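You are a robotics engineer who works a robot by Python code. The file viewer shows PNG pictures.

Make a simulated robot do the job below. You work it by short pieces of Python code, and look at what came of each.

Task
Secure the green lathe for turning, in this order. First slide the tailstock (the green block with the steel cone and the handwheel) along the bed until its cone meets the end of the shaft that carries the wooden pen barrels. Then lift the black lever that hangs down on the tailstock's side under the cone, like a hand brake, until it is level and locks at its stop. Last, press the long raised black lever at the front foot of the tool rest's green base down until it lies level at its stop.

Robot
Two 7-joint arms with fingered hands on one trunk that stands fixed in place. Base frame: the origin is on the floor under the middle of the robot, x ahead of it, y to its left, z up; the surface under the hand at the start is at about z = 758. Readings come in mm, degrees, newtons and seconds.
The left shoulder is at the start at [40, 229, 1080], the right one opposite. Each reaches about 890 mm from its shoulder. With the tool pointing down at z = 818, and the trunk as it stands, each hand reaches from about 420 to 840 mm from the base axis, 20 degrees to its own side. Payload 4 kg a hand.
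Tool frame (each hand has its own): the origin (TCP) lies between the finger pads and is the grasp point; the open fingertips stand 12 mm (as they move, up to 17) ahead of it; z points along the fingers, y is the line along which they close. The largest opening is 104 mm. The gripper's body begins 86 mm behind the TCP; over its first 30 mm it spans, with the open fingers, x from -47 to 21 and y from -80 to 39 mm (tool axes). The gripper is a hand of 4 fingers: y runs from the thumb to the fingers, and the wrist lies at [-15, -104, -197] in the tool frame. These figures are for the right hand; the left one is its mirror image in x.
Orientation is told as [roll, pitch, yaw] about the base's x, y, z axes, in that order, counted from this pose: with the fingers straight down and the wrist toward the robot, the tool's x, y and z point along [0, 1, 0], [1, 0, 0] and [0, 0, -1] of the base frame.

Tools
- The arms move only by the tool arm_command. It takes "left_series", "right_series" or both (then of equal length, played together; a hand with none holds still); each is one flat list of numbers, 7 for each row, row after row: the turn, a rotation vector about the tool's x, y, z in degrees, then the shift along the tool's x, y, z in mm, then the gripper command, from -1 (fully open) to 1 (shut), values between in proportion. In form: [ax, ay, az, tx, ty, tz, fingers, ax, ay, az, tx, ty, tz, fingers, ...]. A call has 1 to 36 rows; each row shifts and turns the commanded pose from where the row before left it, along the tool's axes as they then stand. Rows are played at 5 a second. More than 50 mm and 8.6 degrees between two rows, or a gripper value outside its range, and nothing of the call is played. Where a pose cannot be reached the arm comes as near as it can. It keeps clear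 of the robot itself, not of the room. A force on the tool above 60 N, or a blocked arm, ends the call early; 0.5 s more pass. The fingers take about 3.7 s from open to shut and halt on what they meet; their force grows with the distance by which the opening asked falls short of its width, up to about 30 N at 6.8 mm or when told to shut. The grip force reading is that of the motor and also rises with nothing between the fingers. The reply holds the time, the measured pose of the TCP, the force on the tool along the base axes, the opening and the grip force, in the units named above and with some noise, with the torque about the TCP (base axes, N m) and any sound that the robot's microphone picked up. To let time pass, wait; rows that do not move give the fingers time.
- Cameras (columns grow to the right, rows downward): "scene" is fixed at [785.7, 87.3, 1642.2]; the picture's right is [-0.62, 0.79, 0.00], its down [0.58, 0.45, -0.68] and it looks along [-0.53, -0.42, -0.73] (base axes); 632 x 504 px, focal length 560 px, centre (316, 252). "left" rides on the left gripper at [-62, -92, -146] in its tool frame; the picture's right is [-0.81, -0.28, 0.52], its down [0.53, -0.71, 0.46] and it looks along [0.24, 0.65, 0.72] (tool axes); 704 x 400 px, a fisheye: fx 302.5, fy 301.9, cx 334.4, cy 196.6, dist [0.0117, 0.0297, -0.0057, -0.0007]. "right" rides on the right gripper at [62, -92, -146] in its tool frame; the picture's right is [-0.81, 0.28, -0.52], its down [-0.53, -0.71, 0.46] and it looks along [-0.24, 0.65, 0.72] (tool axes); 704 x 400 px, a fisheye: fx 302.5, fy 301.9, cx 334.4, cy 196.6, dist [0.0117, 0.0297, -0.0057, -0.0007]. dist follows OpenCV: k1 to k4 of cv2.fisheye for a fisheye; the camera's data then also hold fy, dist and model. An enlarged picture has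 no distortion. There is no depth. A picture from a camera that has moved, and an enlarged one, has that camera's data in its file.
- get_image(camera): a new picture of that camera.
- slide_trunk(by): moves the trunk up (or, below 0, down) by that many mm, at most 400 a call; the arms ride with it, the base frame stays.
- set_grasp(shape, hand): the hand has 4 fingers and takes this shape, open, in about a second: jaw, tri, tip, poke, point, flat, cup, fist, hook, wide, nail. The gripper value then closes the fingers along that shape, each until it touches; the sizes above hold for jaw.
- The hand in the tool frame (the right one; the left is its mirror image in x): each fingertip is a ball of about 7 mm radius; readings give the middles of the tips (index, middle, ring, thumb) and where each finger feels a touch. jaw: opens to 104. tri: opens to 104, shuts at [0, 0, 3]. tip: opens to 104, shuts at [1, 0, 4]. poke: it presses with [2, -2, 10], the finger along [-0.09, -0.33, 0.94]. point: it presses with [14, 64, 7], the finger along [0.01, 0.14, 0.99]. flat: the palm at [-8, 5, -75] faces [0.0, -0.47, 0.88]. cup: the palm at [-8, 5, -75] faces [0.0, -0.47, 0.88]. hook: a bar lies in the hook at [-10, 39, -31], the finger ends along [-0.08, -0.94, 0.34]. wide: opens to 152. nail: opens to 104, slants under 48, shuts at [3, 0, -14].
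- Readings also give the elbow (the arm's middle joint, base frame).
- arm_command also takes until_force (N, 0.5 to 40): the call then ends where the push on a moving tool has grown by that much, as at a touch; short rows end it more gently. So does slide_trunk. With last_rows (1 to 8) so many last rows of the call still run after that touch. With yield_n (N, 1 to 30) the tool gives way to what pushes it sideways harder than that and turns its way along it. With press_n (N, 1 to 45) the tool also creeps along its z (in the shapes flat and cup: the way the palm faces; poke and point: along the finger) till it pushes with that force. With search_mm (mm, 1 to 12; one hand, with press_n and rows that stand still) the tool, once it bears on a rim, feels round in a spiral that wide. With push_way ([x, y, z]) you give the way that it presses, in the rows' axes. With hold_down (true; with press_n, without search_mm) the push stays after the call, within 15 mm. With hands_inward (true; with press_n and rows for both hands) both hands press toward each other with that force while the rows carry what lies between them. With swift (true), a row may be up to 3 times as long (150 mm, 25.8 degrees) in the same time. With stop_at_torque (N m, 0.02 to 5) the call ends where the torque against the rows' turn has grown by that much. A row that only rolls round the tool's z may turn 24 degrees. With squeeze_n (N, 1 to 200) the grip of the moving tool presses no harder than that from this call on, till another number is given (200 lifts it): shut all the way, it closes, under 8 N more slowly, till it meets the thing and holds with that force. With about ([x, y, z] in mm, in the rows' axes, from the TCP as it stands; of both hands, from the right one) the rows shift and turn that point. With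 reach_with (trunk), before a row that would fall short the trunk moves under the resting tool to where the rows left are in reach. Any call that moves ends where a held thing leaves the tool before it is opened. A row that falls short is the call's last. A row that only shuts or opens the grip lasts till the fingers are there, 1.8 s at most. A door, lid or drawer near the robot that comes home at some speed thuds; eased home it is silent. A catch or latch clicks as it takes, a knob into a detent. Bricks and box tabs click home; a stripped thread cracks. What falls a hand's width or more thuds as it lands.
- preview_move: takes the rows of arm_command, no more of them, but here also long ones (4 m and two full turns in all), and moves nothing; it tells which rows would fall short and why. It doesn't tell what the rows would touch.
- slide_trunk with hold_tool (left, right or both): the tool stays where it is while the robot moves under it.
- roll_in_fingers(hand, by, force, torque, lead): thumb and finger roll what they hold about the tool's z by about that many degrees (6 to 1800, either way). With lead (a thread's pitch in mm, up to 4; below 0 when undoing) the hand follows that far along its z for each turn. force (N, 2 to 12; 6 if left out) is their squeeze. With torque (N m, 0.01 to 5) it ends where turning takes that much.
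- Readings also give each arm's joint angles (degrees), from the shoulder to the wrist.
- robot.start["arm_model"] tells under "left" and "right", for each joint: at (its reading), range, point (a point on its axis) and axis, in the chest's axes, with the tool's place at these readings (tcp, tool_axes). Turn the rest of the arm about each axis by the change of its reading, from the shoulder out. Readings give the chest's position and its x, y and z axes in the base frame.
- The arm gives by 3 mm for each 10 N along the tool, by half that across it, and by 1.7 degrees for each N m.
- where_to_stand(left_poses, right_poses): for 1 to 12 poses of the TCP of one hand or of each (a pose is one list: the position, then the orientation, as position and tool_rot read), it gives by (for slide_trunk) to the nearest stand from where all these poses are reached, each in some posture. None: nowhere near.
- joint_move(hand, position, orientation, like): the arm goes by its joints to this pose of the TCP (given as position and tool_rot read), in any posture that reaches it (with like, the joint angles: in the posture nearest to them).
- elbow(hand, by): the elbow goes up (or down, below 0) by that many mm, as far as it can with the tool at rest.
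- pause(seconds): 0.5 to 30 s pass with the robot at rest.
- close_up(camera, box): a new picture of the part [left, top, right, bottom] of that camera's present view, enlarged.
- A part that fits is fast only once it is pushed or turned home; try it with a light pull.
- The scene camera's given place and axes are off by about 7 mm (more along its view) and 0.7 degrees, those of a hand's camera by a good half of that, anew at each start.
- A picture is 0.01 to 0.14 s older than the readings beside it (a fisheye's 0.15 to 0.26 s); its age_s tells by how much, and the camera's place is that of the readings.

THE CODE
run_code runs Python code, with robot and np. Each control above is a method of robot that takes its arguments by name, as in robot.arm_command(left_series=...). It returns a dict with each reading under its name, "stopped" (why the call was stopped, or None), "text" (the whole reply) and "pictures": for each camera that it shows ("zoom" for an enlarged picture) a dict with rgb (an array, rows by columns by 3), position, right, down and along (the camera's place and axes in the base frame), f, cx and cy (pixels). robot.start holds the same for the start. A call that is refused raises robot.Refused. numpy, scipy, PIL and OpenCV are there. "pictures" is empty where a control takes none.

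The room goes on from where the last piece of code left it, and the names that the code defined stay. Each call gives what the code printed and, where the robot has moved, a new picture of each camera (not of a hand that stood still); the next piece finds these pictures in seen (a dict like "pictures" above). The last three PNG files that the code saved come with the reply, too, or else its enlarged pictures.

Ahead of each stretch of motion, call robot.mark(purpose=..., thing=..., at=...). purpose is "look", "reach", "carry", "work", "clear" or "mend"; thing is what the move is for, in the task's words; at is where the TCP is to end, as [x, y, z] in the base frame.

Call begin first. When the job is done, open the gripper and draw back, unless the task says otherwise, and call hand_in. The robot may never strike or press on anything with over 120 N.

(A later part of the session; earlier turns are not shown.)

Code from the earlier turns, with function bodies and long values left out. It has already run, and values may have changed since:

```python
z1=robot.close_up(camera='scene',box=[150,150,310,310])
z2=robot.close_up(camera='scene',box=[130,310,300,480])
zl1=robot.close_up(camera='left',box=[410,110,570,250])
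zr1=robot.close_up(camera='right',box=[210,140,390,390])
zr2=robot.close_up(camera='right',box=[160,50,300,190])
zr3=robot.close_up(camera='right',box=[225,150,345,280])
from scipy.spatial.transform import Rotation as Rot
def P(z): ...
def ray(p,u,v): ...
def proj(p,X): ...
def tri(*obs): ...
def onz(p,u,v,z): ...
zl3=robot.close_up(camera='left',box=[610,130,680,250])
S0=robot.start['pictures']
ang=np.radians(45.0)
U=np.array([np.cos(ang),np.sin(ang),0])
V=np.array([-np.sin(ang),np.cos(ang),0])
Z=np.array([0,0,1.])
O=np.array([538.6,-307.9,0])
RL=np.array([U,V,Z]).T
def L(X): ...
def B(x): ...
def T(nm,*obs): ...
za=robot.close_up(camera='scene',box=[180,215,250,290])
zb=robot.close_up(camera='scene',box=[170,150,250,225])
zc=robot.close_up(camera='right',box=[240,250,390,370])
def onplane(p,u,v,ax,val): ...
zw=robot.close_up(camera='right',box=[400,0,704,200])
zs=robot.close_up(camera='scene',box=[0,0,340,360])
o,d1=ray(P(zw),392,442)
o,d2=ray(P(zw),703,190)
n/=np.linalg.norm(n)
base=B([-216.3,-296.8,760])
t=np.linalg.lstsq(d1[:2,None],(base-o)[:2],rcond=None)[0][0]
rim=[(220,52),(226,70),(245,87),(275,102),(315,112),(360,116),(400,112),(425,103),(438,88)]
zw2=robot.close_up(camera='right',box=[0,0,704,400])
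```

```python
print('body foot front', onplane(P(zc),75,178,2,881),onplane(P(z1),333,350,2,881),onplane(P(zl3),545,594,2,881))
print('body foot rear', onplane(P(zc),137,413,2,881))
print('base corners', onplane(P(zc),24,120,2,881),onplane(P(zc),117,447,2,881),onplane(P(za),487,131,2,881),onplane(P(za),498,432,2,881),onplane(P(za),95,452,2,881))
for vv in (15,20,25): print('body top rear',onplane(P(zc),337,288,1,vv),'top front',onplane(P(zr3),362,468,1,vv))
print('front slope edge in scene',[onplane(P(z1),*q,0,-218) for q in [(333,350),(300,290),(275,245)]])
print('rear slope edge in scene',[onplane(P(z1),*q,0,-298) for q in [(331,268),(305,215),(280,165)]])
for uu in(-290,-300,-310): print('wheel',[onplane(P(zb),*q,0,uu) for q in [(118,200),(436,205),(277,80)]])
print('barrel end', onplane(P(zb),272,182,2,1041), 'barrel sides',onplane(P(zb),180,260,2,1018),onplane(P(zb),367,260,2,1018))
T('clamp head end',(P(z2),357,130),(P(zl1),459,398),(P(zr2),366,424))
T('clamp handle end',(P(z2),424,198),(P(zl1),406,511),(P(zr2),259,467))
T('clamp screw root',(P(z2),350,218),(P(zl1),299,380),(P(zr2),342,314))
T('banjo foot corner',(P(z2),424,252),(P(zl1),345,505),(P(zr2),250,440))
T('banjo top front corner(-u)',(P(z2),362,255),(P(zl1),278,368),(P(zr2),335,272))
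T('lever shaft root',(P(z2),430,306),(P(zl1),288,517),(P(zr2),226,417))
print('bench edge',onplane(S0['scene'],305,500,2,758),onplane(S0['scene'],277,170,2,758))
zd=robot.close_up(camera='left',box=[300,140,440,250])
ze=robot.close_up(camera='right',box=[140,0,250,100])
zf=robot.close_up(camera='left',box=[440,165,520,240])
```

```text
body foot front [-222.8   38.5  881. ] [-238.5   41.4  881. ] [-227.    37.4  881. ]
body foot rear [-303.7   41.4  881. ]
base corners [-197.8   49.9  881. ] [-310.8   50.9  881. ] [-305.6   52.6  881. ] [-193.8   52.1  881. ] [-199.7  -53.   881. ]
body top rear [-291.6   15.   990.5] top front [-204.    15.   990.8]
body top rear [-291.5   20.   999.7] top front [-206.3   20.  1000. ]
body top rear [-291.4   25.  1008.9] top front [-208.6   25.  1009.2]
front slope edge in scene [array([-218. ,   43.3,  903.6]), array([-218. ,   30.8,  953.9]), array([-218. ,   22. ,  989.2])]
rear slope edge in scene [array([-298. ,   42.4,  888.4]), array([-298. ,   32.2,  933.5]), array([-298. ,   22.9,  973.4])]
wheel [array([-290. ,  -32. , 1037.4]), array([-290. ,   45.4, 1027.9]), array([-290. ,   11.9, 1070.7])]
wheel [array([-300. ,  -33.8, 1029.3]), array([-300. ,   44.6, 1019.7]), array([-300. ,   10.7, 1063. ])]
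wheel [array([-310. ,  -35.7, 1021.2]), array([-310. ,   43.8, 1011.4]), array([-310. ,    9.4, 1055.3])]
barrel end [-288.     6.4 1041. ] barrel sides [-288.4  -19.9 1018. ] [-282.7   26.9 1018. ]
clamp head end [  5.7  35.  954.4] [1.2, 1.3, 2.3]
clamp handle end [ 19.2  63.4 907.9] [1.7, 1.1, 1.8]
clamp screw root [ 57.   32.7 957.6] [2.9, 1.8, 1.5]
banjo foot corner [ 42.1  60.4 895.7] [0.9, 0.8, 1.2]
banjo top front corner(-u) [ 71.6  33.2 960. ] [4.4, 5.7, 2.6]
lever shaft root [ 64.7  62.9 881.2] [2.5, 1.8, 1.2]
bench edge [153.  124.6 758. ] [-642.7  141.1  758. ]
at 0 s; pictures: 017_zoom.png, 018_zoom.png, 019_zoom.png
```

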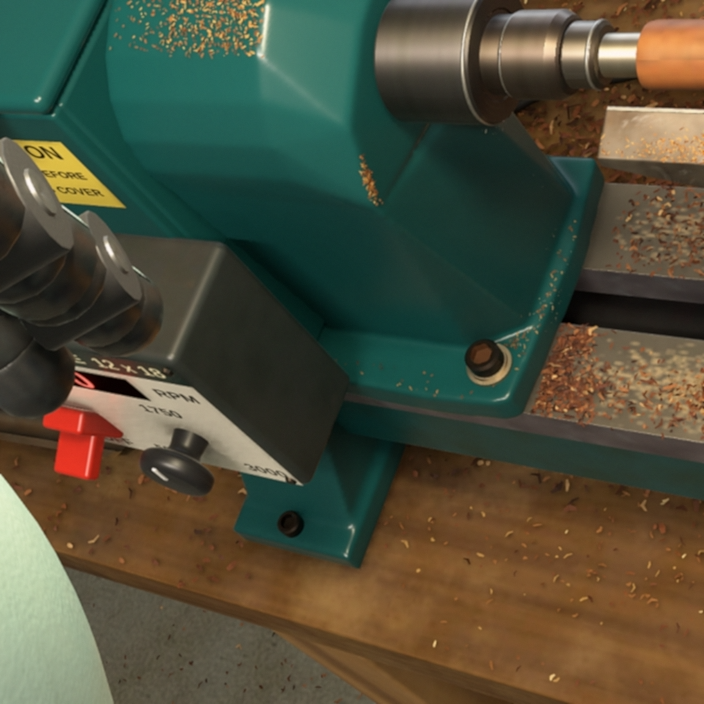

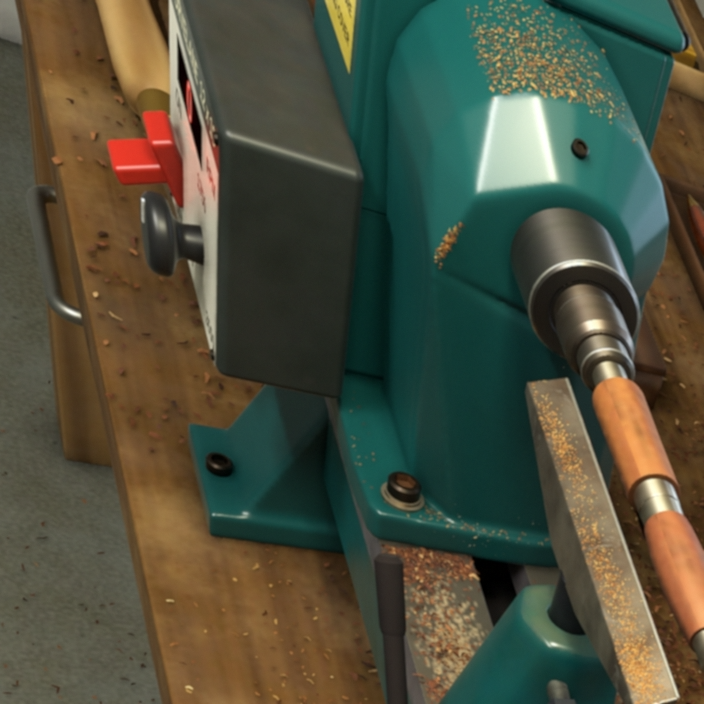

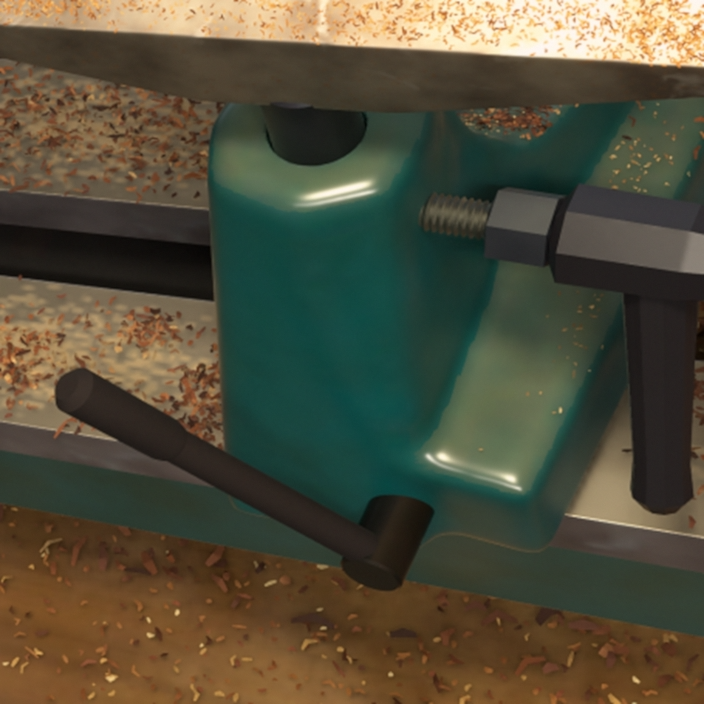

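```python
from scipy.interpolate import CubicSpline, PchipInterpolator
from scipy.spatial import cKDTree
from scipy.spatial.transform import Slerp
T('box corner top front',(P(zd),178,360),(P(ze),224,135))
T('box corner low front',(P(zd),306,484),(P(ze),218,370))
T('knob',(P(zd),175,475),(P(ze),150,233))
T('headstock bolt',(P(zd),484,356),(P(ze),404,483))
RREF=np.array([[0,1,0],[1,0,0],[0,0,-1.]]).T
def rpy2R(r): return Rot.from_euler('xyz',r,degrees=True).as_matrix()@RREF
def R2rpy(R): return Rot.from_matrix(R@RREF.T).as_euler('xyz',degrees=True)
cmd={h:[np.array(robot.start[h+'_position'],float),rpy2R(robot.start[h+'_tool_rot']),-1.0] for h in('left','right')}
def rows_of(h,poses):
    p,R,_=cmd[h];out=[]
    for p1,R1,g in poses:
        out+=list(Rot.from_matrix(R.T@R1).as_rotvec(degrees=True))+list(R.T@(p1-p))+[float(g)];p,R=p1,R1
    return [float(x) for x in out]
def bez(ctrl,s):
    c=np.array(ctrl,float)
    while len(c)>1: c=c[:-1]*(1-s)+c[1:]*s
    return c[0]
def ease(t): return 0.5*t+0.5*(3*t*t-2*t**3)
def curve(h,ctrlL,R1,n,g1=None,rot_end=1.0,g_end=1.0):
    p,R,g=cmd[h];g1=g if g1 is None else g1
    sl=Slerp([0,1],Rot.from_matrix([R,R1]));c=[p]+[B(x) for x in ctrlL]
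    return [(bez(c,ease(i/n)),sl(ease(min(1,i/n/rot_end))).as_matrix(),g+(g1-g)*min(1,i/n/g_end)) for i in range(1,n+1)]
def box(a,b,st=4):
    g=np.meshgrid(*[np.linspace(x,y,max(2,int(abs(y-x)/st)+1)) for x,y in zip(a,b)]);return np.c_[[x.ravel() for x in g]].T
def cyl(a,b,r,fill=False):
    a,b=np.array(a,float),np.array(b,float);d=b-a;l=np.linalg.norm(d);d/=l
    e=np.cross(d,[.3,.5,.8]);e/=np.linalg.norm(e);f=np.cross(d,e)
    return np.array([a+d*t+rr*(e*np.cos(w)+f*np.sin(w)) for t in np.linspace(0,l,int(l/3)+2) for w in np.linspace(0,6.28,int(r*2)+6) for rr in (np.linspace(0,r,8) if fill else [r])])
def world(ds=0):
    body=np.vstack([box((-304+(z-881)*.1,-(41-(z-881)*.17),z),(-223+(z-881)*.14,41-(z-881)*.17,z+.1)) for z in np.arange(881,1001,4)])
    ts={'ts_body':body,'ts_base':box((-311,-53,856),(-198,52,882)),'barrel':cyl((-292,0,1018),(-195,0,1018),24),'quill':cyl((-195,0,1018),(-105,0,1018),13),
        'wheel':cyl((-312,0,1018),(-298,0,1018),42,True),'crank':cyl((-372,-28,1016),(-310,-28,1016),8),'qlever':cyl((-212,0,1060),(-222,42,1064),7),'tslever':cyl((-185,-15,970),(-185,44,928),8)}
    w={k:v+[ds,0,0] for k,v in ts.items()}
    w.update(bed=box((-388,-53,790),(400,54,856),6),bench=box((-800,-100,757),(500,142,758),8),tray=box((-520,20,758),(-400,125,785),8),banjo=np.vstack([box((38,-95,856),(100,63,897)),box((55,10,897),(100,55,930)),box((55,10,930),(97,45,968))]),
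        rest=box((0,15,995),(155,33,1016)),shaft=cyl((0,0,1018),(230,0,1018),10),clamp=np.vstack([cyl((4,35,955),(57,33,957),9),cyl((19,35,955),(19,64,906),6)]),blever=cyl((67,78,883),(112,78,957),5),
        head=box((205,-55,856),(400,55,1080),8),ctl=box((285,55,860),(420,150,990),8))
    return {k:cKDTree(v) for k,v in w.items()}
def seg(a,b,r0,r1,n=8): return [(np.array(a,float)*(1-t)+np.array(b,float)*t,r0*(1-t)+r1*t) for t in np.linspace(0,1,n)]
def hand_spheres(h,tips):
    m=np.array([1 if h=='right' else -1,1,1]);S=[]
    for kx,t in zip((12,-11,-34),tips[:3]): S+=seg(np.array([kx,30,-82])*m,t,13,7,12)
    S+=seg(np.array([10,-35,-110])*m,tips[3],20,8,12)
    for kx in(8,-12,-32): S+=seg(np.array([kx,25,-85])*m,np.array([kx,-50,-125])*m,16,24)
    S+=seg(np.array([-15,-70,-155])*m,np.array([-15,-104,-197])*m,48,55,3)+[(np.array([62,-92,-146])*m,30)]
    return np.array([s[0] for s in S]),np.array([s[1] for s in S])
JO=np.array([[6,59,3],[-11,59,4],[-28,60,0],[0,-60,2.]]);JS=np.array([[6,7,4],[-11,7,4],[-27,8,0],[0,-8,3.]])
def clear(h,poses,W,tips=None):
    best={}
    for i,(p,R,g) in enumerate(poses):
        t=tips if tips is not None else (JO+(JS-JO)*(g+1)/2)*[1 if h=='right' else -1,1,1]
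        c,r=hand_spheres(h,t);X=((p+c@R.T)-O)@RL
        for k,tr in W.items():
            d=(tr.query(X)[0]-r).min()
            if d<best.get(k,(1e9,))[0]: best[k]=(round(float(d),1),i)
    return sorted([(v,k) for k,v in best.items()])[:8]
W0=world(0);W1=world(105)
for rpy in ([0,-55,0],[0,-55,12],[0,-45,10]):
    Rp=rpy2R(rpy)
    ps=curve('right',[(-330,110,1090),(-375,55,960),(-325,17,922)],Rp,19,g1=0.95)
    print(rpy,clear('right',ps,W0))
    print([L(ps[-1][0]+Rp@t) for t in JS])
    r=robot.preview_move(right_series=rows_of('right',ps+[(B((-200,17,922)),Rp,0.95)]))
    print(r['text'])
print(r.keys())
```

```text
box corner top front [287.2 104.2 989.5] [1.6, 1.6]
box corner low front [292.1 104.9 884.6] [0.8, 0.8]
knob [329.3 122.8 915.4] [1.7, 1.7]
headstock bolt [235.   42.5 889.5] [0.9, 0.9]
[0, -55, 0] [((5.1, 10), 'wheel'), ((8.6, 18), 'ts_body'), ((26.6, 18), 'ts_base'), ((32.0, 10), 'barrel'), ((37.0, 11), 'crank'), ((48.8, 18), 'bed'), ((61.3, 5), 'qlever'), ((114.1, 18), 'tray')]
[array([-315.6 ,   16.09,  925.44]), array([-327.62,    4.07,  925.44]), array([-340.85,   -5.34,  928.55]), array([-326.51,   18.51,  913.73])]
right hand would fall short: row 12, 13, 14, 15, 16, 17, 18, 19, 20 (row 12: joint 2 at its end (1 is at the shoulder); short by 19.0 mm and 4.0 degrees; another posture of the arm reaches the last pose; with reach_with the robot looks for a place from which the rows are in reach)
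right fingertips at the last pose, as now bent (base frame): [[419.0, -431.0, 967.0], [421.0, -448.0, 968.0], [418.0, -465.0, 970.0], [352.0, -437.0, 872.0]]
[0, -55, 12] [((6.0, 9), 'wheel'), ((8.5, 18), 'ts_body'), ((26.8, 18), 'ts_base'), ((30.3, 18), 'crank'), ((32.4, 9), 'barrel'), ((48.7, 18), 'bed'), ((61.1, 5), 'qlever'), ((109.8, 18), 'tray')]
[array([-315.62,   18.06,  925.44]), array([-324.88,    3.8 ,  925.44]), array([-335.86,   -8.14,  928.55]), array([-326.79,   18.16,  913.73])]
right hand would fall short: row 12, 13, 14, 15, 16, 17, 18, 19 (row 12: joint 2 at its end (1 is at the shoulder); short by 14.0 mm and 3.0 degrees; another posture of the arm reaches the last pose; with reach_with the robot looks for a place from which the rows are in reach)
right fingertips at the last pose, as now bent (base frame): [[417.0, -424.0, 967.0], [422.0, -440.0, 968.0], [423.0, -457.0, 970.0], [352.0, -444.0, 872.0]]
[0, -45, 10] [((5.0, 10), 'wheel'), ((7.8, 18), 'ts_body'), ((20.1, 18), 'crank'), ((28.0, 18), 'ts_base'), ((31.1, 9), 'barrel'), ((49.4, 18), 'bed'), ((59.7, 5), 'qlever'), ((115.7, 18), 'tslever')]
[array([-315.19,   17.45,  924.12]), array([-324.94,    3.53,  924.12]), array([-335.85,   -8.36,  927.66]), array([-327.9 ,   19.03,  914.22])]
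every row is in reach
right fingertips at the last pose, as now bent (base frame): [[425.0, -424.0, 960.0], [429.0, -440.0, 960.0], [430.0, -458.0, 963.0], [344.0, -444.0, 878.0]]
dict_keys(['stopped', 'text', 'every row is in reach', 'right fingertips at the last pose, as now bent (base frame)', 'pictures'])
at 0 s; pictures: scene
```

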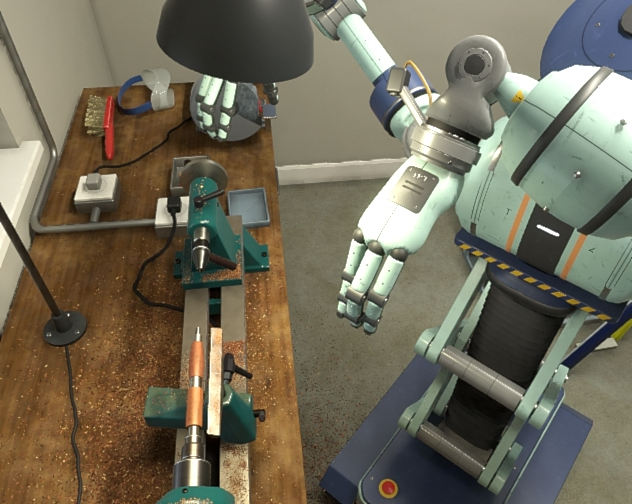

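```python
AM=robot.start['arm_model']
def fk(h,q,cp=None,ca=None):
    m=AM[h];cp=np.array(robot.start['chest position'] if cp is None else cp,float);ca=np.array(robot.start['chest axes'] if ca is None else ca).T
    R=np.eye(3);t=np.zeros(3);pts=[];axs=[]
    for i in range(7):
        a=np.array(m['axis'][i]);a=a/np.linalg.norm(a);p=np.array(m['point'][i])
        pts.append(cp+ca@(R@p+t));axs.append(ca@R@a)
        Ri=Rot.from_rotvec(a*np.radians(q[i]-m['at'][i])).as_matrix()
        t=t+R@(p-Ri@p);R=R@Ri
    return cp+ca@(R@np.array(m['tcp'])+t),ca@R@np.array(m['tool_axes']).T,np.array(pts),np.array(axs)
def ik(h,q,p,R,cp=None,it=40):
    q=np.array(q,float);lo,hi=np.array(AM[h]['range']).T
    for _ in range(it):
        p0,R0,pts,axs=fk(h,q,cp)
        e=np.r_[(p-p0)/300,Rot.from_matrix(R@R0.T).as_rotvec()]
        if np.linalg.norm(e)<1e-3: break
        J=np.vstack([np.cross(axs,p0-pts).T/300,axs.T])
        dq=np.degrees(J.T@np.linalg.solve(J@J.T+1e-3*np.eye(6),e));q=np.clip(q+np.clip(dq,-15,15),lo,hi)
    return q,np.linalg.norm(e)
Rp=rpy2R([0,-42,6])
ps=curve('right',[(-320,135,1090),(-395,95,950),(-330,17,921)],Rp,20,g1=0.95,g_end=0.9)
print(clear('right',ps,W0))
q=robot.start['right_joint angles']
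for i,(p,R,g) in enumerate(ps+[(B((u,17,921)),Rp,1) for u in(-290,-250,-210)]):
    q,e=ik('right',q,p,R)
    if i%3==1: print(i,L(p),q,round(e,3),'elbow',fk('right',q)[2][3])
print(robot.preview_move(right_series=rows_of('right',ps+[(B((-200,17,921)),Rp,0.95)]))['text'])
print(np.linalg.norm(np.array(rows_of('right',ps)).reshape(-1,7)[:,3:6],axis=1))
```

```text
[((12.6, 19), 'ts_body'), ((18.7, 19), 'wheel'), ((20.9, 19), 'crank'), ((30.1, 19), 'ts_base'), ((45.1, 19), 'barrel'), ((48.6, 19), 'bed'), ((67.3, 5), 'qlever'), ((120.8, 19), 'tslever')]
1 [-276.36   95.01 1160.1 ] [ 64.02 117.93 -17.94 122.26 116.56 -83.77  20.33] 0.0 elbow [ -84.73 -538.09 1173.04]
4 [-300.02  105.69 1119.05] [ 82.85 125.7  -38.33 130.87 115.59 -75.41  14.55] 0.0 elbow [-141.07 -520.13 1126.73]
7 [-327.19  106.44 1065.22] [ 97.25 137.16 -58.29 137.2  113.16 -65.4    2.81] 0.0 elbow [-194.93 -482.59 1066.14]
10 [-348.37   93.37 1009.14] [108.17 146.56 -76.73 138.12 109.96 -57.4  -12.31] 0.0 elbow [-219.6  -443.93 1002.02]
13 [-355.11   68.92  962.8 ] [120.28 147.   -91.4  134.76 106.62 -54.69 -25.09] 0.107 elbow [-194.6  -442.5   941.95]
16 [-346.07   40.33  933.67] [ 108.2   147.   -101.63  130.19  121.3   -33.43  -45.8 ] 0.053 elbow [-216.92 -442.    988.95]
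19 [-330.   17.  921.] [ 112.72  146.14 -108.16  127.09  123.8   -29.48  -52.55] 0.001 elbow [-205.13 -445.33  966.92]
22 [-210.   17.  921.] [ 70.17 122.52 -97.18 137.82 119.92  16.56 -37.63] 0.0 elbow [-111.3  -536.08 1130.58]
right hand would fall short: row 13, 14, 15, 16, 17, 18, 19, 20, 21 (row 13: joint 2 at its end (1 is at the shoulder); short by 12.0 mm and 2.0 degrees; another posture of the arm reaches the last pose; with reach_with the robot looks for a place from which the rows are in reach)
right fingertips at the last pose, as now bent (base frame): [[428.0, -426.0, 957.0], [431.0, -443.0, 957.0], [430.0, -460.0, 960.0], [342.0, -441.0, 880.0]]
[ 9.79 12.19 14.37 16.31 17.97 19.31 20.28 20.83 20.95 20.64 19.95 18.94 17.74 16.46 15.2  14.03 12.93 11.8  10.5   8.87]
at 0 s; pictures: scene
```

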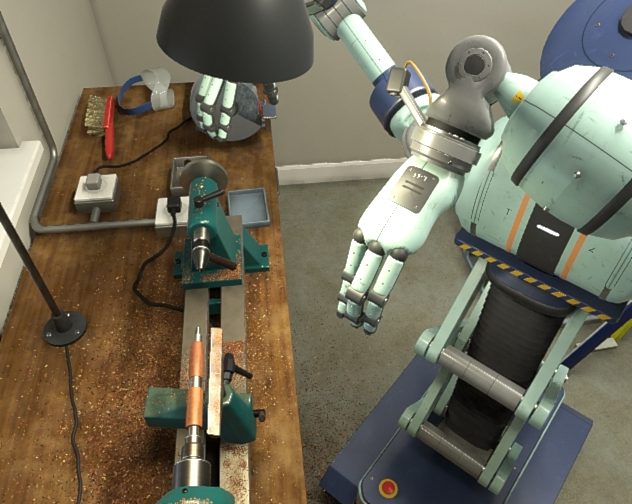

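```python
import itertools,time
res=[];t0=time.time()
for rpy in ([0,-40,10],[0,-45,18],[0,-55,22],[-15,-40,18],[-20,-45,25],[-25,-35,15]):
  for c1,c2 in itertools.product([(-350,105,1110),(-380,105,1110)],[(-385,60,950),(-400,70,940)]):
    Rp=rpy2R(rpy)
    ps=curve('right',[c1,c2,(-330,20,918)],Rp,20,g1=0.95,g_end=0.9)
    # fingers lag: real closing 3.7 s
    pl=[(p,R,min(g,-1+2*max(0,(i+1)*.2-.1)/3.7)) for i,(p,R,g) in enumerate(ps)]
    c=clear('right',pl,{k:W0[k] for k in('wheel','crank','qlever','barrel')})
    cc=clear('right',[(B((-314,20,918)),Rp,.95)],{k:W0[k] for k in('wheel','crank','ts_base')})
    q=robot.start['right_joint angles'];Q=[]
    for p,R,g in ps+[(B((u,20,918)),Rp,1) for u in(-290,-250,-210)]:
        q,e=ik('right',q,p,R);Q.append(q)
    Q=np.array(Q)
    print(rpy,c1,c2,c[:2],cc[:2],'j2',Q[:,1].max().round(),'j4',Q[:,3].max().round())
```

```text
[0, -40, 10] (-350, 105, 1110) (-385, 60, 950) [((14.5, 10), 'wheel'), ((19.5, 19), 'crank')] [((6.2, 0), 'wheel'), ((19.5, 0), 'crank')] j2 147.0 j4 136.0
[0, -40, 10] (-350, 105, 1110) (-400, 70, 940) [((19.5, 19), 'crank'), ((19.7, 19), 'wheel')] [((6.2, 0), 'wheel'), ((19.5, 0), 'crank')] j2 147.0 j4 136.0
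[0, -40, 10] (-380, 105, 1110) (-385, 60, 950) [((19.5, 19), 'crank'), ((19.7, 19), 'wheel')] [((6.2, 0), 'wheel'), ((19.5, 0), 'crank')] j2 147.0 j4 136.0
[0, -40, 10] (-380, 105, 1110) (-400, 70, 940) [((19.5, 19), 'crank'), ((19.7, 19), 'wheel')] [((6.2, 0), 'wheel'), ((19.5, 0), 'crank')] j2 147.0 j4 136.0
[0, -45, 18] (-350, 105, 1110) (-385, 60, 950) [((15.6, 9), 'wheel'), ((18.9, 19), 'crank')] [((13.4, 0), 'wheel'), ((18.3, 0), 'crank')] j2 147.0 j4 130.0
[0, -45, 18] (-350, 105, 1110) (-400, 70, 940) [((18.9, 19), 'crank'), ((21.4, 9), 'wheel')] [((13.4, 0), 'wheel'), ((18.3, 0), 'crank')] j2 147.0 j4 130.0
[0, -45, 18] (-380, 105, 1110) (-385, 60, 950) [((18.9, 19), 'crank'), ((23.2, 10), 'wheel')] [((13.4, 0), 'wheel'), ((18.3, 0), 'crank')] j2 147.0 j4 129.0
[0, -45, 18] (-380, 105, 1110) (-400, 70, 940) [((18.9, 19), 'crank'), ((26.4, 19), 'wheel')] [((13.4, 0), 'wheel'), ((18.3, 0), 'crank')] j2 147.0 j4 129.0
[0, -55, 22] (-350, 105, 1110) (-385, 60, 950) [((16.7, 9), 'wheel'), ((27.7, 19), 'crank')] [((19.3, 0), 'ts_base'), ((23.9, 0), 'crank')] j2 147.0 j4 130.0
[0, -55, 22] (-350, 105, 1110) (-400, 70, 940) [((22.3, 9), 'wheel'), ((27.7, 19), 'crank')] [((19.3, 0), 'ts_base'), ((23.9, 0), 'crank')] j2 147.0 j4 130.0
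[0, -55, 22] (-380, 105, 1110) (-385, 60, 950) [((24.7, 10), 'wheel'), ((27.7, 19), 'crank')] [((19.3, 0), 'ts_base'), ((23.9, 0), 'crank')] j2 147.0 j4 128.0
[0, -55, 22] (-380, 105, 1110) (-400, 70, 940) [((27.7, 19), 'crank'), ((31.9, 10), 'wheel')] [((19.3, 0), 'ts_base'), ((23.9, 0), 'crank')] j2 147.0 j4 128.0
[-15, -40, 18] (-350, 105, 1110) (-385, 60, 950) [((14.7, 10), 'wheel'), ((33.0, 19), 'crank')] [((8.4, 0), 'wheel'), ((21.0, 0), 'ts_base')] j2 147.0 j4 140.0
[-15, -40, 18] (-350, 105, 1110) (-400, 70, 940) [((20.2, 19), 'wheel'), ((33.0, 19), 'crank')] [((8.4, 0), 'wheel'), ((21.0, 0), 'ts_base')] j2 147.0 j4 140.0
[-15, -40, 18] (-380, 105, 1110) (-385, 60, 950) [((20.2, 19), 'wheel'), ((33.0, 19), 'crank')] [((8.4, 0), 'wheel'), ((21.0, 0), 'ts_base')] j2 147.0 j4 140.0
[-15, -40, 18] (-380, 105, 1110) (-400, 70, 940) [((20.2, 19), 'wheel'), ((33.0, 19), 'crank')] [((8.4, 0), 'wheel'), ((21.0, 0), 'ts_base')] j2 147.0 j4 140.0
[-20, -45, 25] (-350, 105, 1110) (-385, 60, 950) [((15.6, 10), 'wheel'), ((38.7, 19), 'crank')] [((14.5, 0), 'wheel'), ((20.5, 0), 'ts_base')] j2 147.0 j4 137.0
[-20, -45, 25] (-350, 105, 1110) (-400, 70, 940) [((22.4, 9), 'wheel'), ((38.7, 19), 'crank')] [((14.5, 0), 'wheel'), ((20.5, 0), 'ts_base')] j2 147.0 j4 137.0
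[-20, -45, 25] (-380, 105, 1110) (-385, 60, 950) [((23.1, 10), 'wheel'), ((38.7, 19), 'crank')] [((14.5, 0), 'wheel'), ((20.5, 0), 'ts_base')] j2 147.0 j4 137.0
[-20, -45, 25] (-380, 105, 1110) (-400, 70, 940) [((28.0, 19), 'wheel'), ((38.7, 19), 'crank')] [((14.5, 0), 'wheel'), ((20.5, 0), 'ts_base')] j2 147.0 j4 137.0
[-25, -35, 15] (-350, 105, 1110) (-385, 60, 950) [((13.6, 19), 'wheel'), ((40.0, 19), 'barrel')] [((1.4, 0), 'wheel'), ((21.9, 0), 'ts_base')] j2 147.0 j4 144.0
[-25, -35, 15] (-350, 105, 1110) (-400, 70, 940) [((13.6, 19), 'wheel'), ((40.0, 19), 'barrel')] [((1.4, 0), 'wheel'), ((21.9, 0), 'ts_base')] j2 147.0 j4 144.0
[-25, -35, 15] (-380, 105, 1110) (-385, 60, 950) [((13.6, 19), 'wheel'), ((40.0, 19), 'barrel')] [((1.4, 0), 'wheel'), ((21.9, 0), 'ts_base')] j2 147.0 j4 144.0
[-25, -35, 15] (-380, 105, 1110) (-400, 70, 940) [((13.6, 19), 'wheel'), ((40.0, 19), 'barrel')] [((1.4, 0), 'wheel'), ((21.9, 0), 'ts_base')] j2 147.0 j4 144.0
at 0 s; pictures: none, as the robot has not moved
```

```python
for rpy in ([0,-45,10],[0,-45,18],[0,-50,18],[0,-55,22],[-10,-50,22],[-20,-45,25],[10,-50,10],[0,-50,28]):
  for c1,c2 in [((-350,105,1110),(-400,70,940)),((-380,105,1110),(-385,60,950))]:
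    Rp=rpy2R(rpy)
    ps=curve('right',[c1,c2,(-330,20,918)],Rp,20,g1=0.95,g_end=0.9)
    t=robot.preview_move(right_series=rows_of('right',ps+[(B((u,20,918)),Rp,.95) for u in(-290,-250,-205)]))['text']
    print(rpy,c1,c2,t.split('\n')[0][:150])
```

```text
[0, -45, 10] (-350, 105, 1110) (-400, 70, 940) right hand would fall short: row 13, 14, 15, 16, 17, 18 (row 13: joint 2 at its end (1 is at the shoulder); short by 7.0 mm and 1.0 degrees; another p
[0, -45, 10] (-380, 105, 1110) (-385, 60, 950) right hand would fall short: row 14, 15, 16, 17 (row 14: joint 2 at its end (1 is at the shoulder); short by 17.0 mm and 3.0 degrees; another posture 
[0, -45, 18] (-350, 105, 1110) (-400, 70, 940) every row is in reach
[0, -45, 18] (-380, 105, 1110) (-385, 60, 950) every row is in reach
[0, -50, 18] (-350, 105, 1110) (-400, 70, 940) right hand would fall short: row 13, 14, 15 (row 13: joint 2 at its end (1 is at the shoulder); short by 12.0 mm and 2.0 degrees; another posture of t
[0, -50, 18] (-380, 105, 1110) (-385, 60, 950) every row is in reach
[0, -55, 22] (-350, 105, 1110) (-400, 70, 940) right hand would fall short: row 13, 14, 15, 16 (row 13: joint 2 at its end (1 is at the shoulder); short by 16.0 mm and 3.0 degrees; another posture 
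[0, -55, 22] (-380, 105, 1110) (-385, 60, 950) every row is in reach
[-10, -50, 22] (-350, 105, 1110) (-400, 70, 940) right hand would fall short: row 13, 14, 15, 16, 17, 18, 19, 20 (row 13: joint 2 at its end (1 is at the shoulder); short by 17.0 mm and 3.0 degrees; 
[-10, -50, 22] (-380, 105, 1110) (-385, 60, 950) right hand would fall short: row 13, 14, 15, 16, 17, 18, 19 (row 13: joint 2 at its end (1 is at the shoulder); short by 14.0 mm and 2.0 degrees; anot
[-20, -45, 25] (-350, 105, 1110) (-400, 70, 940) right hand would fall short: row 13, 14, 15, 16, 17, 18, 19, 20, 23 (row 13: joint 2 at its end (1 is at the shoulder); short by 16.0 mm and 3.0 degre
[-20, -45, 25] (-380, 105, 1110) (-385, 60, 950) right hand would fall short: row 13, 14, 15, 16, 17, 18, 19, 20 (row 13: joint 2 at its end (1 is at the shoulder); short by 12.0 mm and 2.0 degrees; 
[10, -50, 10] (-350, 105, 1110) (-400, 70, 940) right hand would fall short: row 13, 14 (row 13: joint 2 at its end (1 is at the shoulder); short by 7.0 mm and 1.0 degrees; another posture of the ar
[10, -50, 10] (-380, 105, 1110) (-385, 60, 950) every row is in reach
[0, -50, 28] (-350, 105, 1110) (-400, 70, 940) every row is in reach
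[0, -50, 28] (-380, 105, 1110) (-385, 60, 950) every row is in reach
at 0 s; pictures: scene
```

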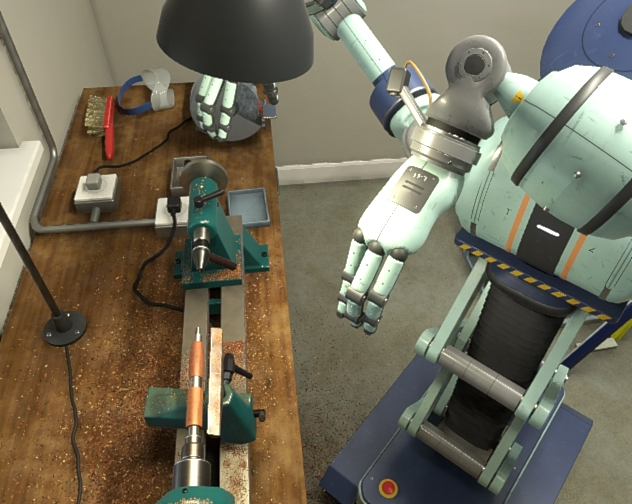

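```python
for zz in (800,850,900,950):
    print(zz,'scene near rim',onplane(S0['scene'],229,141,2,zz),'scene left',onplane(S0['scene'],190,103,2,zz),'| right cam rim',[onplane(P(zw2),*q,2,zz) for q in[(390,617),(444,672),(347,690)]])
Rp=rpy2R([0,-50,26])
ps=curve('right',[(-378,105,1110),(-390,62,950),(-332,20,918)],Rp,21,g1=0.95,g_end=0.85)
pl=[(p,R,min(g,-1+2*max(0,(i+1)*.2-.1)/3.7)) for i,(p,R,g) in enumerate(ps)]
print(clear('right',pl,W0))
print(clear('right',[(B((-314,20,918)),Rp,.95)],W0))
print('wrist',[L(p+R@[-15,-104,-197]).round() for p,R,g in ps[::3]])
print(robot.preview_move(right_series=rows_of('right',ps+[(B((u,20,918)),Rp,.95) for u in(-290,-250,-200)]))['text'])
```

```text
800 scene near rim [-719.3   28.6  800. ] scene left [-904.7  -73.6  800. ] | right cam rim [array([-768.7,  -38.4,  800. ]), array([-941.3, -125.1,  800. ]), array([-763.9,   89.5,  800. ])]
850 scene near rim [-649.6   33.1  850. ] scene left [-824.  -63.  850.] | right cam rim [array([-723.,  -16.,  850.]), array([-879.1,  -94.4,  850. ]), array([-718.6,   99.7,  850. ])]
900 scene near rim [-580.    37.6  900. ] scene left [-743.4  -52.4  900. ] | right cam rim [array([-677.2,    6.5,  900. ]), array([-816.9,  -63.7,  900. ]), array([-673.3,  109.9,  900. ])]
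950 scene near rim [-510.3   42.1  950. ] scene left [-662.7  -41.8  950. ] | right cam rim [array([-631.5,   28.9,  950. ]), array([-754.7,  -33. ,  950. ]), array([-628. ,  120.2,  950. ])]
[((15.1, 20), 'ts_body'), ((18.9, 20), 'crank'), ((27.8, 11), 'wheel'), ((28.5, 20), 'ts_base'), ((45.0, 20), 'bed'), ((53.7, 10), 'barrel'), ((81.5, 4), 'qlever'), ((123.2, 20), 'tslever')]
[((-2.7, 0), 'ts_body'), ((16.4, 0), 'crank'), ((19.5, 0), 'wheel'), ((19.8, 0), 'ts_base'), ((45.0, 0), 'bed'), ((46.3, 0), 'barrel'), ((105.4, 0), 'tslever'), ((125.0, 0), 'tray')]
wrist [array([-364.,  152., 1366.]), array([-416.,  160., 1326.]), array([-473.,  162., 1262.]), array([-519.,  154., 1182.]), array([-546.,  135., 1100.]), array([-554.,  111., 1030.]), array([-549.,   88.,  983.])]
every row is in reach
right fingertips at the last pose, as now bent (base frame): [[414.0, -412.0, 960.0], [423.0, -427.0, 960.0], [428.0, -443.0, 962.0], [349.0, -451.0, 871.0]]
at 0 s; pictures: scene
```

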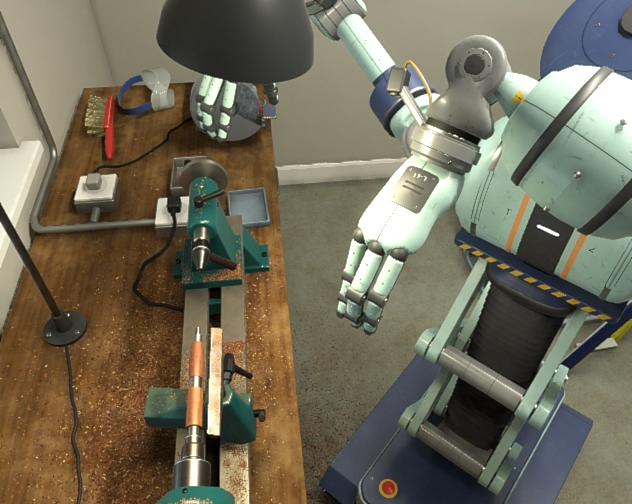

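```python
def show(r,hs=('left','right')):
    print('t',r['clock'],'stopped',r['stopped'])
    for h in hs:
        if h+'_position' not in r: continue
        print(h,'L',L(r[h+'_position']),'cmd',L(cmd[h][0]),'rot',r[h+'_tool_rot'],'F(L)',RL.T@np.array(r[h+'_contact_force']),'w',r[h+'_width'],'ff',r[h+'_finger_force'])
def go(left=None,right=None,**kw):
    a={}
    if left: a['left_series']=rows_of('left',left)
    if right: a['right_series']=rows_of('right',right)
    r=robot.arm_command(**a,**kw)
    for h,ps in(('left',left),('right',right)):
        if ps:
            cmd[h]=list(ps[-1]) if r['stopped'] is None else [np.array(r[h+'_position'],float),rpy2R(r[h+'_tool_rot']),ps[-1][2]]
    show(r);return r
Rp=rpy2R([0,-51,23])
ps=curve('right',[(-380,105,1110),(-387,61,950),(-332,21,918)],Rp,21,g1=0.95,g_end=0.85)
t=robot.preview_move(right_series=rows_of('right',ps+[(B((u,21,918)),Rp,.95) for u in(-290,-250,-200)]))['text']
print(t,clear('right',ps,W0))
if t.startswith('every'):
    robot.mark(purpose='reach',thing='tailstock',at=[float(x) for x in ps[-1][0]])
    r=go(right=ps);print(r['text'])
    z=robot.close_up(camera='scene',box=[150,120,320,290])
```

```text
every row is in reach
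right fingertips at the last pose, as now bent (base frame): [[414.0, -413.0, 961.0], [422.0, -428.0, 961.0], [426.0, -445.0, 963.0], [348.0, -448.0, 870.0]] [((15.1, 20), 'ts_body'), ((23.3, 20), 'crank'), ((28.3, 20), 'ts_base'), ((28.5, 11), 'wheel'), ((44.9, 20), 'bed'), ((55.1, 10), 'barrel'), ((82.7, 4), 'qlever'), ((122.4, 20), 'tray')]
t 5.2 stopped None
left L [  90.01  221.96 1198.8 ] cmd [  89.17  221.82 1198.8 ] rot [0.1, 0.0, 0.1] F(L) [0.  0.  0.7] w 103.7 ff 0.0
right L [-331.28   23.69  916.7 ] cmd [-332.   21.  918.] rot [-0.1, -50.7, 23.1] F(L) [ 0.35  0.07 -0.2 ] w 2.3 ff 0.0
clock: 5.2
left_position: [445.3, -87.3, 1198.8]
left_tool_rot: [0.1, 0.0, 0.1]
left_contact_force: [0.0, 0.0, 0.7]
left_wrist_torque: [0.01, 0.01, 0.01]
left_width: 103.7
left_finger_force: 0.0
left_shape: jaw
left_fingertips: [[-6.2, 57.4, 3.1], [11.1, 59.4, 4.5], [27.3, 61.0, -0.4], [-0.5, -59.1, 2.6]]
left_joint angles: [128.2, 4.7, -77.0, 86.6, 89.7, -103.2, 81.9]
left_elbow: [307.2, 226.4, 1298.5]
right_position: [287.6, -525.4, 916.7]
right_tool_rot: [-0.1, -50.7, 23.1]
right_contact_force: [0.2, 0.3, -0.2]
right_wrist_torque: [-0.02, -0.02, 0.0]
right_width: 2.3
right_finger_force: 0.0
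right_shape: jaw
right_fingertips: [[6.3, 7.5, 4.3], [-10.3, 8.3, 4.4], [-27.5, 8.9, 0.7], [-0.1, -9.8, 2.7]]
right_joint angles: [130.4, 148.1, -110.1, 113.0, 137.9, -58.2, -70.8]
right_elbow: [-162.8, -433.7, 891.0]
right joints allow a turn about the tool's z of: [120.0, -140.0]
trunk travel left (down, up): [-286.0, 221.0]
chest position: [14.3, -0.4, 1079.2]
chest axes: [[0.9999, 0.0001, -0.0131], [-0.0001, 1.0, 0.0001], [0.0131, -0.0001, 0.9999]]
at 5 s; pictures: scene, right, 047_zoom.png
```

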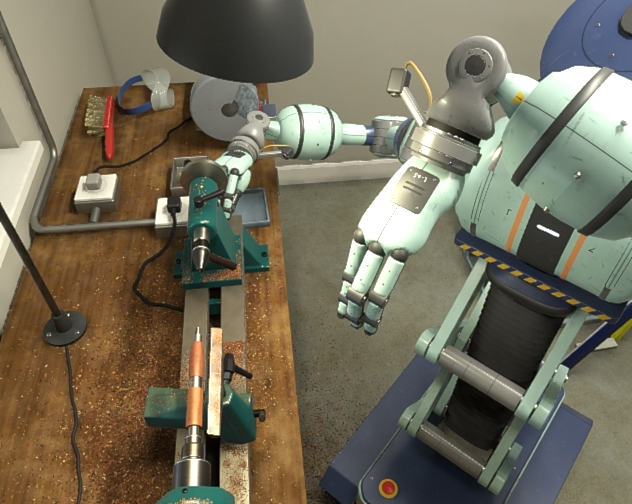

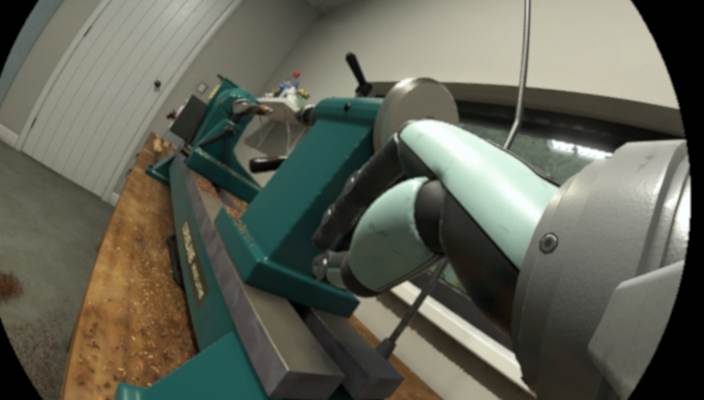

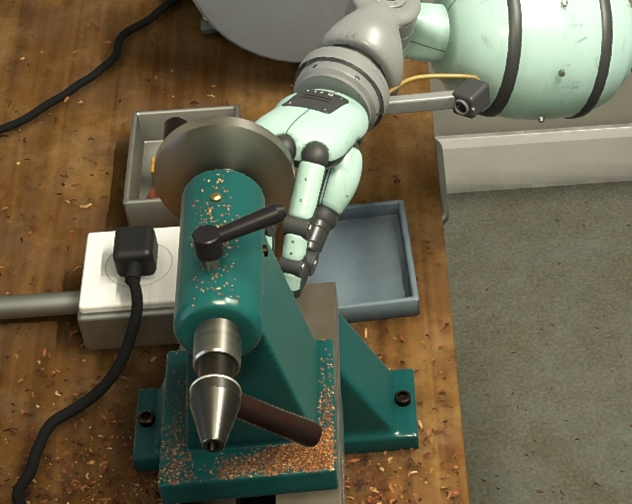

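```python
S1=dict(seen);r1=r;zg=z
zh=robot.close_up(camera='right',box=[205,130,385,330])
zi=robot.close_up(camera='right',box=[180,70,330,200])
for t in r['right_fingertips']:
    X=np.array(r['right_position'])+rpy2R(r['right_tool_rot'])@t
    print(L(X),proj(P(zg),X),proj(P(zh),X))
print('right cam in scene',proj(P(zg),S1['right']['position']))
for nm,x in dict(c1=(-198,51,881),c2=(-310,51,881),lev=(-185,44,928),bl=(112,78,957),bh=(67,78,883),screw=(-249.5,25,1013)).items(): print(nm,proj(P(zh),B(x)),proj(P(zi),B(x)))
print(robot.preview_move(right_series=rows_of('right',[(B((u,20,918)),Rp,.95) for u in range(-327,-200,5)]))['text'])
```

```text
[-321.43   26.51  919.77] [283.77 282.09] [464.24 366.93]
[-327.1    10.9   920.35] [258.7  277.35] [531.83 404.47]
[-335.84   -4.12  923.17] [234.21 266.65] [609.31 437.08]
[-335.14   25.13  907.41] [283.69 281.64] [468.85 455.37]
right cam in scene [453.04  99.67]
c1 [124.09 272.94] [243.4  700.67]
c2 [237.94 465.84] [389.3  947.87]
lev [222.56 138.83] [369.6 528.8]
bl [ 45.41 -58.52] [142.58 275.91]
bh [-26.82  69.4 ] [ 50.02 439.83]
screw [527.93 -39.64] [760.92 300.1 ]
every row is in reach
right fingertips at the last pose, as now bent (base frame): [[385.0, -427.0, 921.0], [391.0, -443.0, 921.0], [395.0, -458.0, 924.0], [377.0, -437.0, 908.0]]
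at 5 s; pictures: scene, 049_zoom.png, 050_zoom.png
```

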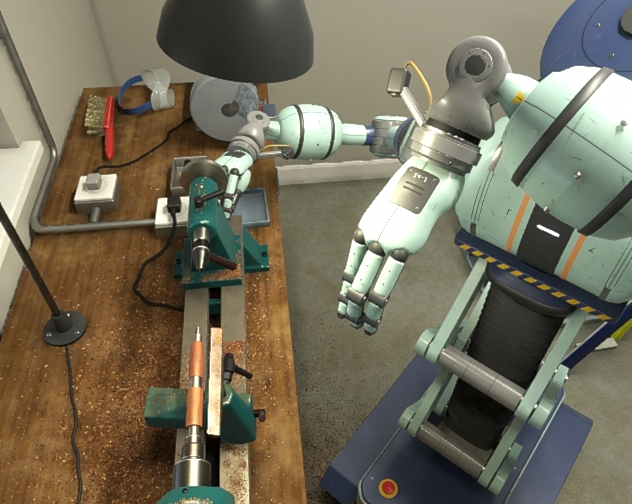

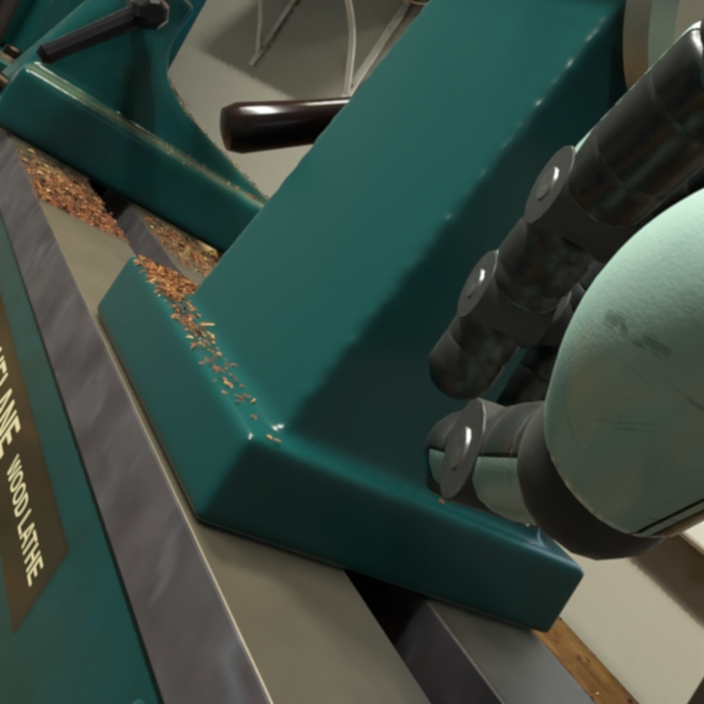

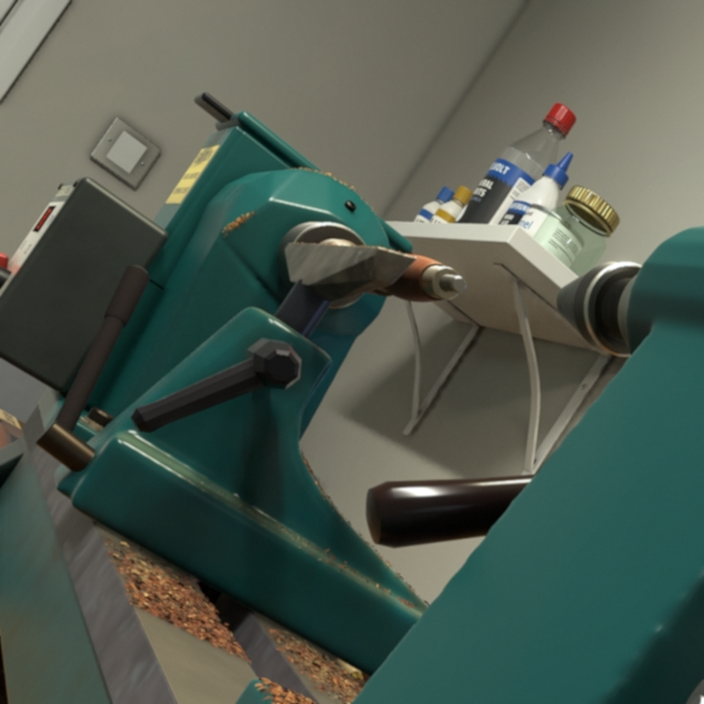

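```python
us=list(np.linspace(-332,-224,23))[1:]
ps=[(B((u,max(17,21-1.5*(i+1)),918)),Rp,.95) for i,u in enumerate(us)]
robot.mark(purpose='work',thing='tailstock',at=[float(x) for x in B((-210,17,918))])
r=go(right=ps,until_force=35);print(r['text'])
zj=robot.close_up(camera='left',box=[500,115,600,200])
zk=robot.close_up(camera='scene',box=[150,190,310,350])
```

```text
t 10.1 stopped None
left L [  87.47  221.82 1198.8 ] cmd [  89.17  221.82 1198.8 ] rot [0.1, 0.0, 0.1] F(L) [ 0.42 -0.14 -0.4 ] w 103.7 ff 0.1
right L [-228.11   16.97  918.6 ] cmd [-224.   17.  918.] rot [-0.1, -50.8, 23.0] F(L) [-5.73 -0.35 -0.1 ] w 3.3 ff 0.1
clock: 10.1
left_position: [443.6, -89.2, 1198.8]
left_tool_rot: [0.1, 0.0, 0.1]
left_contact_force: [0.4, 0.2, -0.4]
left_wrist_torque: [0.02, -0.03, 0.0]
left_width: 103.7
left_finger_force: 0.1
left_shape: jaw
left_fingertips: [[-6.2, 57.4, 3.1], [11.1, 59.4, 4.5], [27.3, 61.0, -0.4], [-0.5, -59.1, 2.6]]
left_joint angles: [128.2, 4.7, -77.0, 86.6, 89.7, -103.2, 81.9]
left_elbow: [306.5, 228.1, 1301.3]
right_position: [365.3, -457.2, 918.6]
right_tool_rot: [-0.1, -50.8, 23.0]
right_contact_force: [-3.8, -4.3, -0.1]
right_wrist_torque: [0.03, 0.0, 0.03]
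right_width: 3.3
right_finger_force: 0.1
right_shape: jaw
right_fingertips: [[6.2, 8.9, 4.1], [-10.3, 8.3, 4.4], [-27.5, 8.9, 0.7], [-0.1, -9.8, 2.7]]
right_touch: [[9.4, 10.0, 11.0], -, -, -]
right_joint angles: [132.0, 141.8, -122.0, 123.7, 129.4, -38.8, -64.0]
right_elbow: [-139.0, -460.9, 898.0]
right joints allow a turn about the tool's z of: [60.0, -160.0]
trunk travel left (down, up): [-286.0, 221.0]
chest position: [13.4, -0.7, 1078.9]
chest axes: [[0.9999, -0.0001, -0.0127], [0.0001, 1.0, 0.0007], [0.0127, -0.0007, 0.9999]]
at 10 s; pictures: scene, right, 054_zoom.png, 055_zoom.png
```

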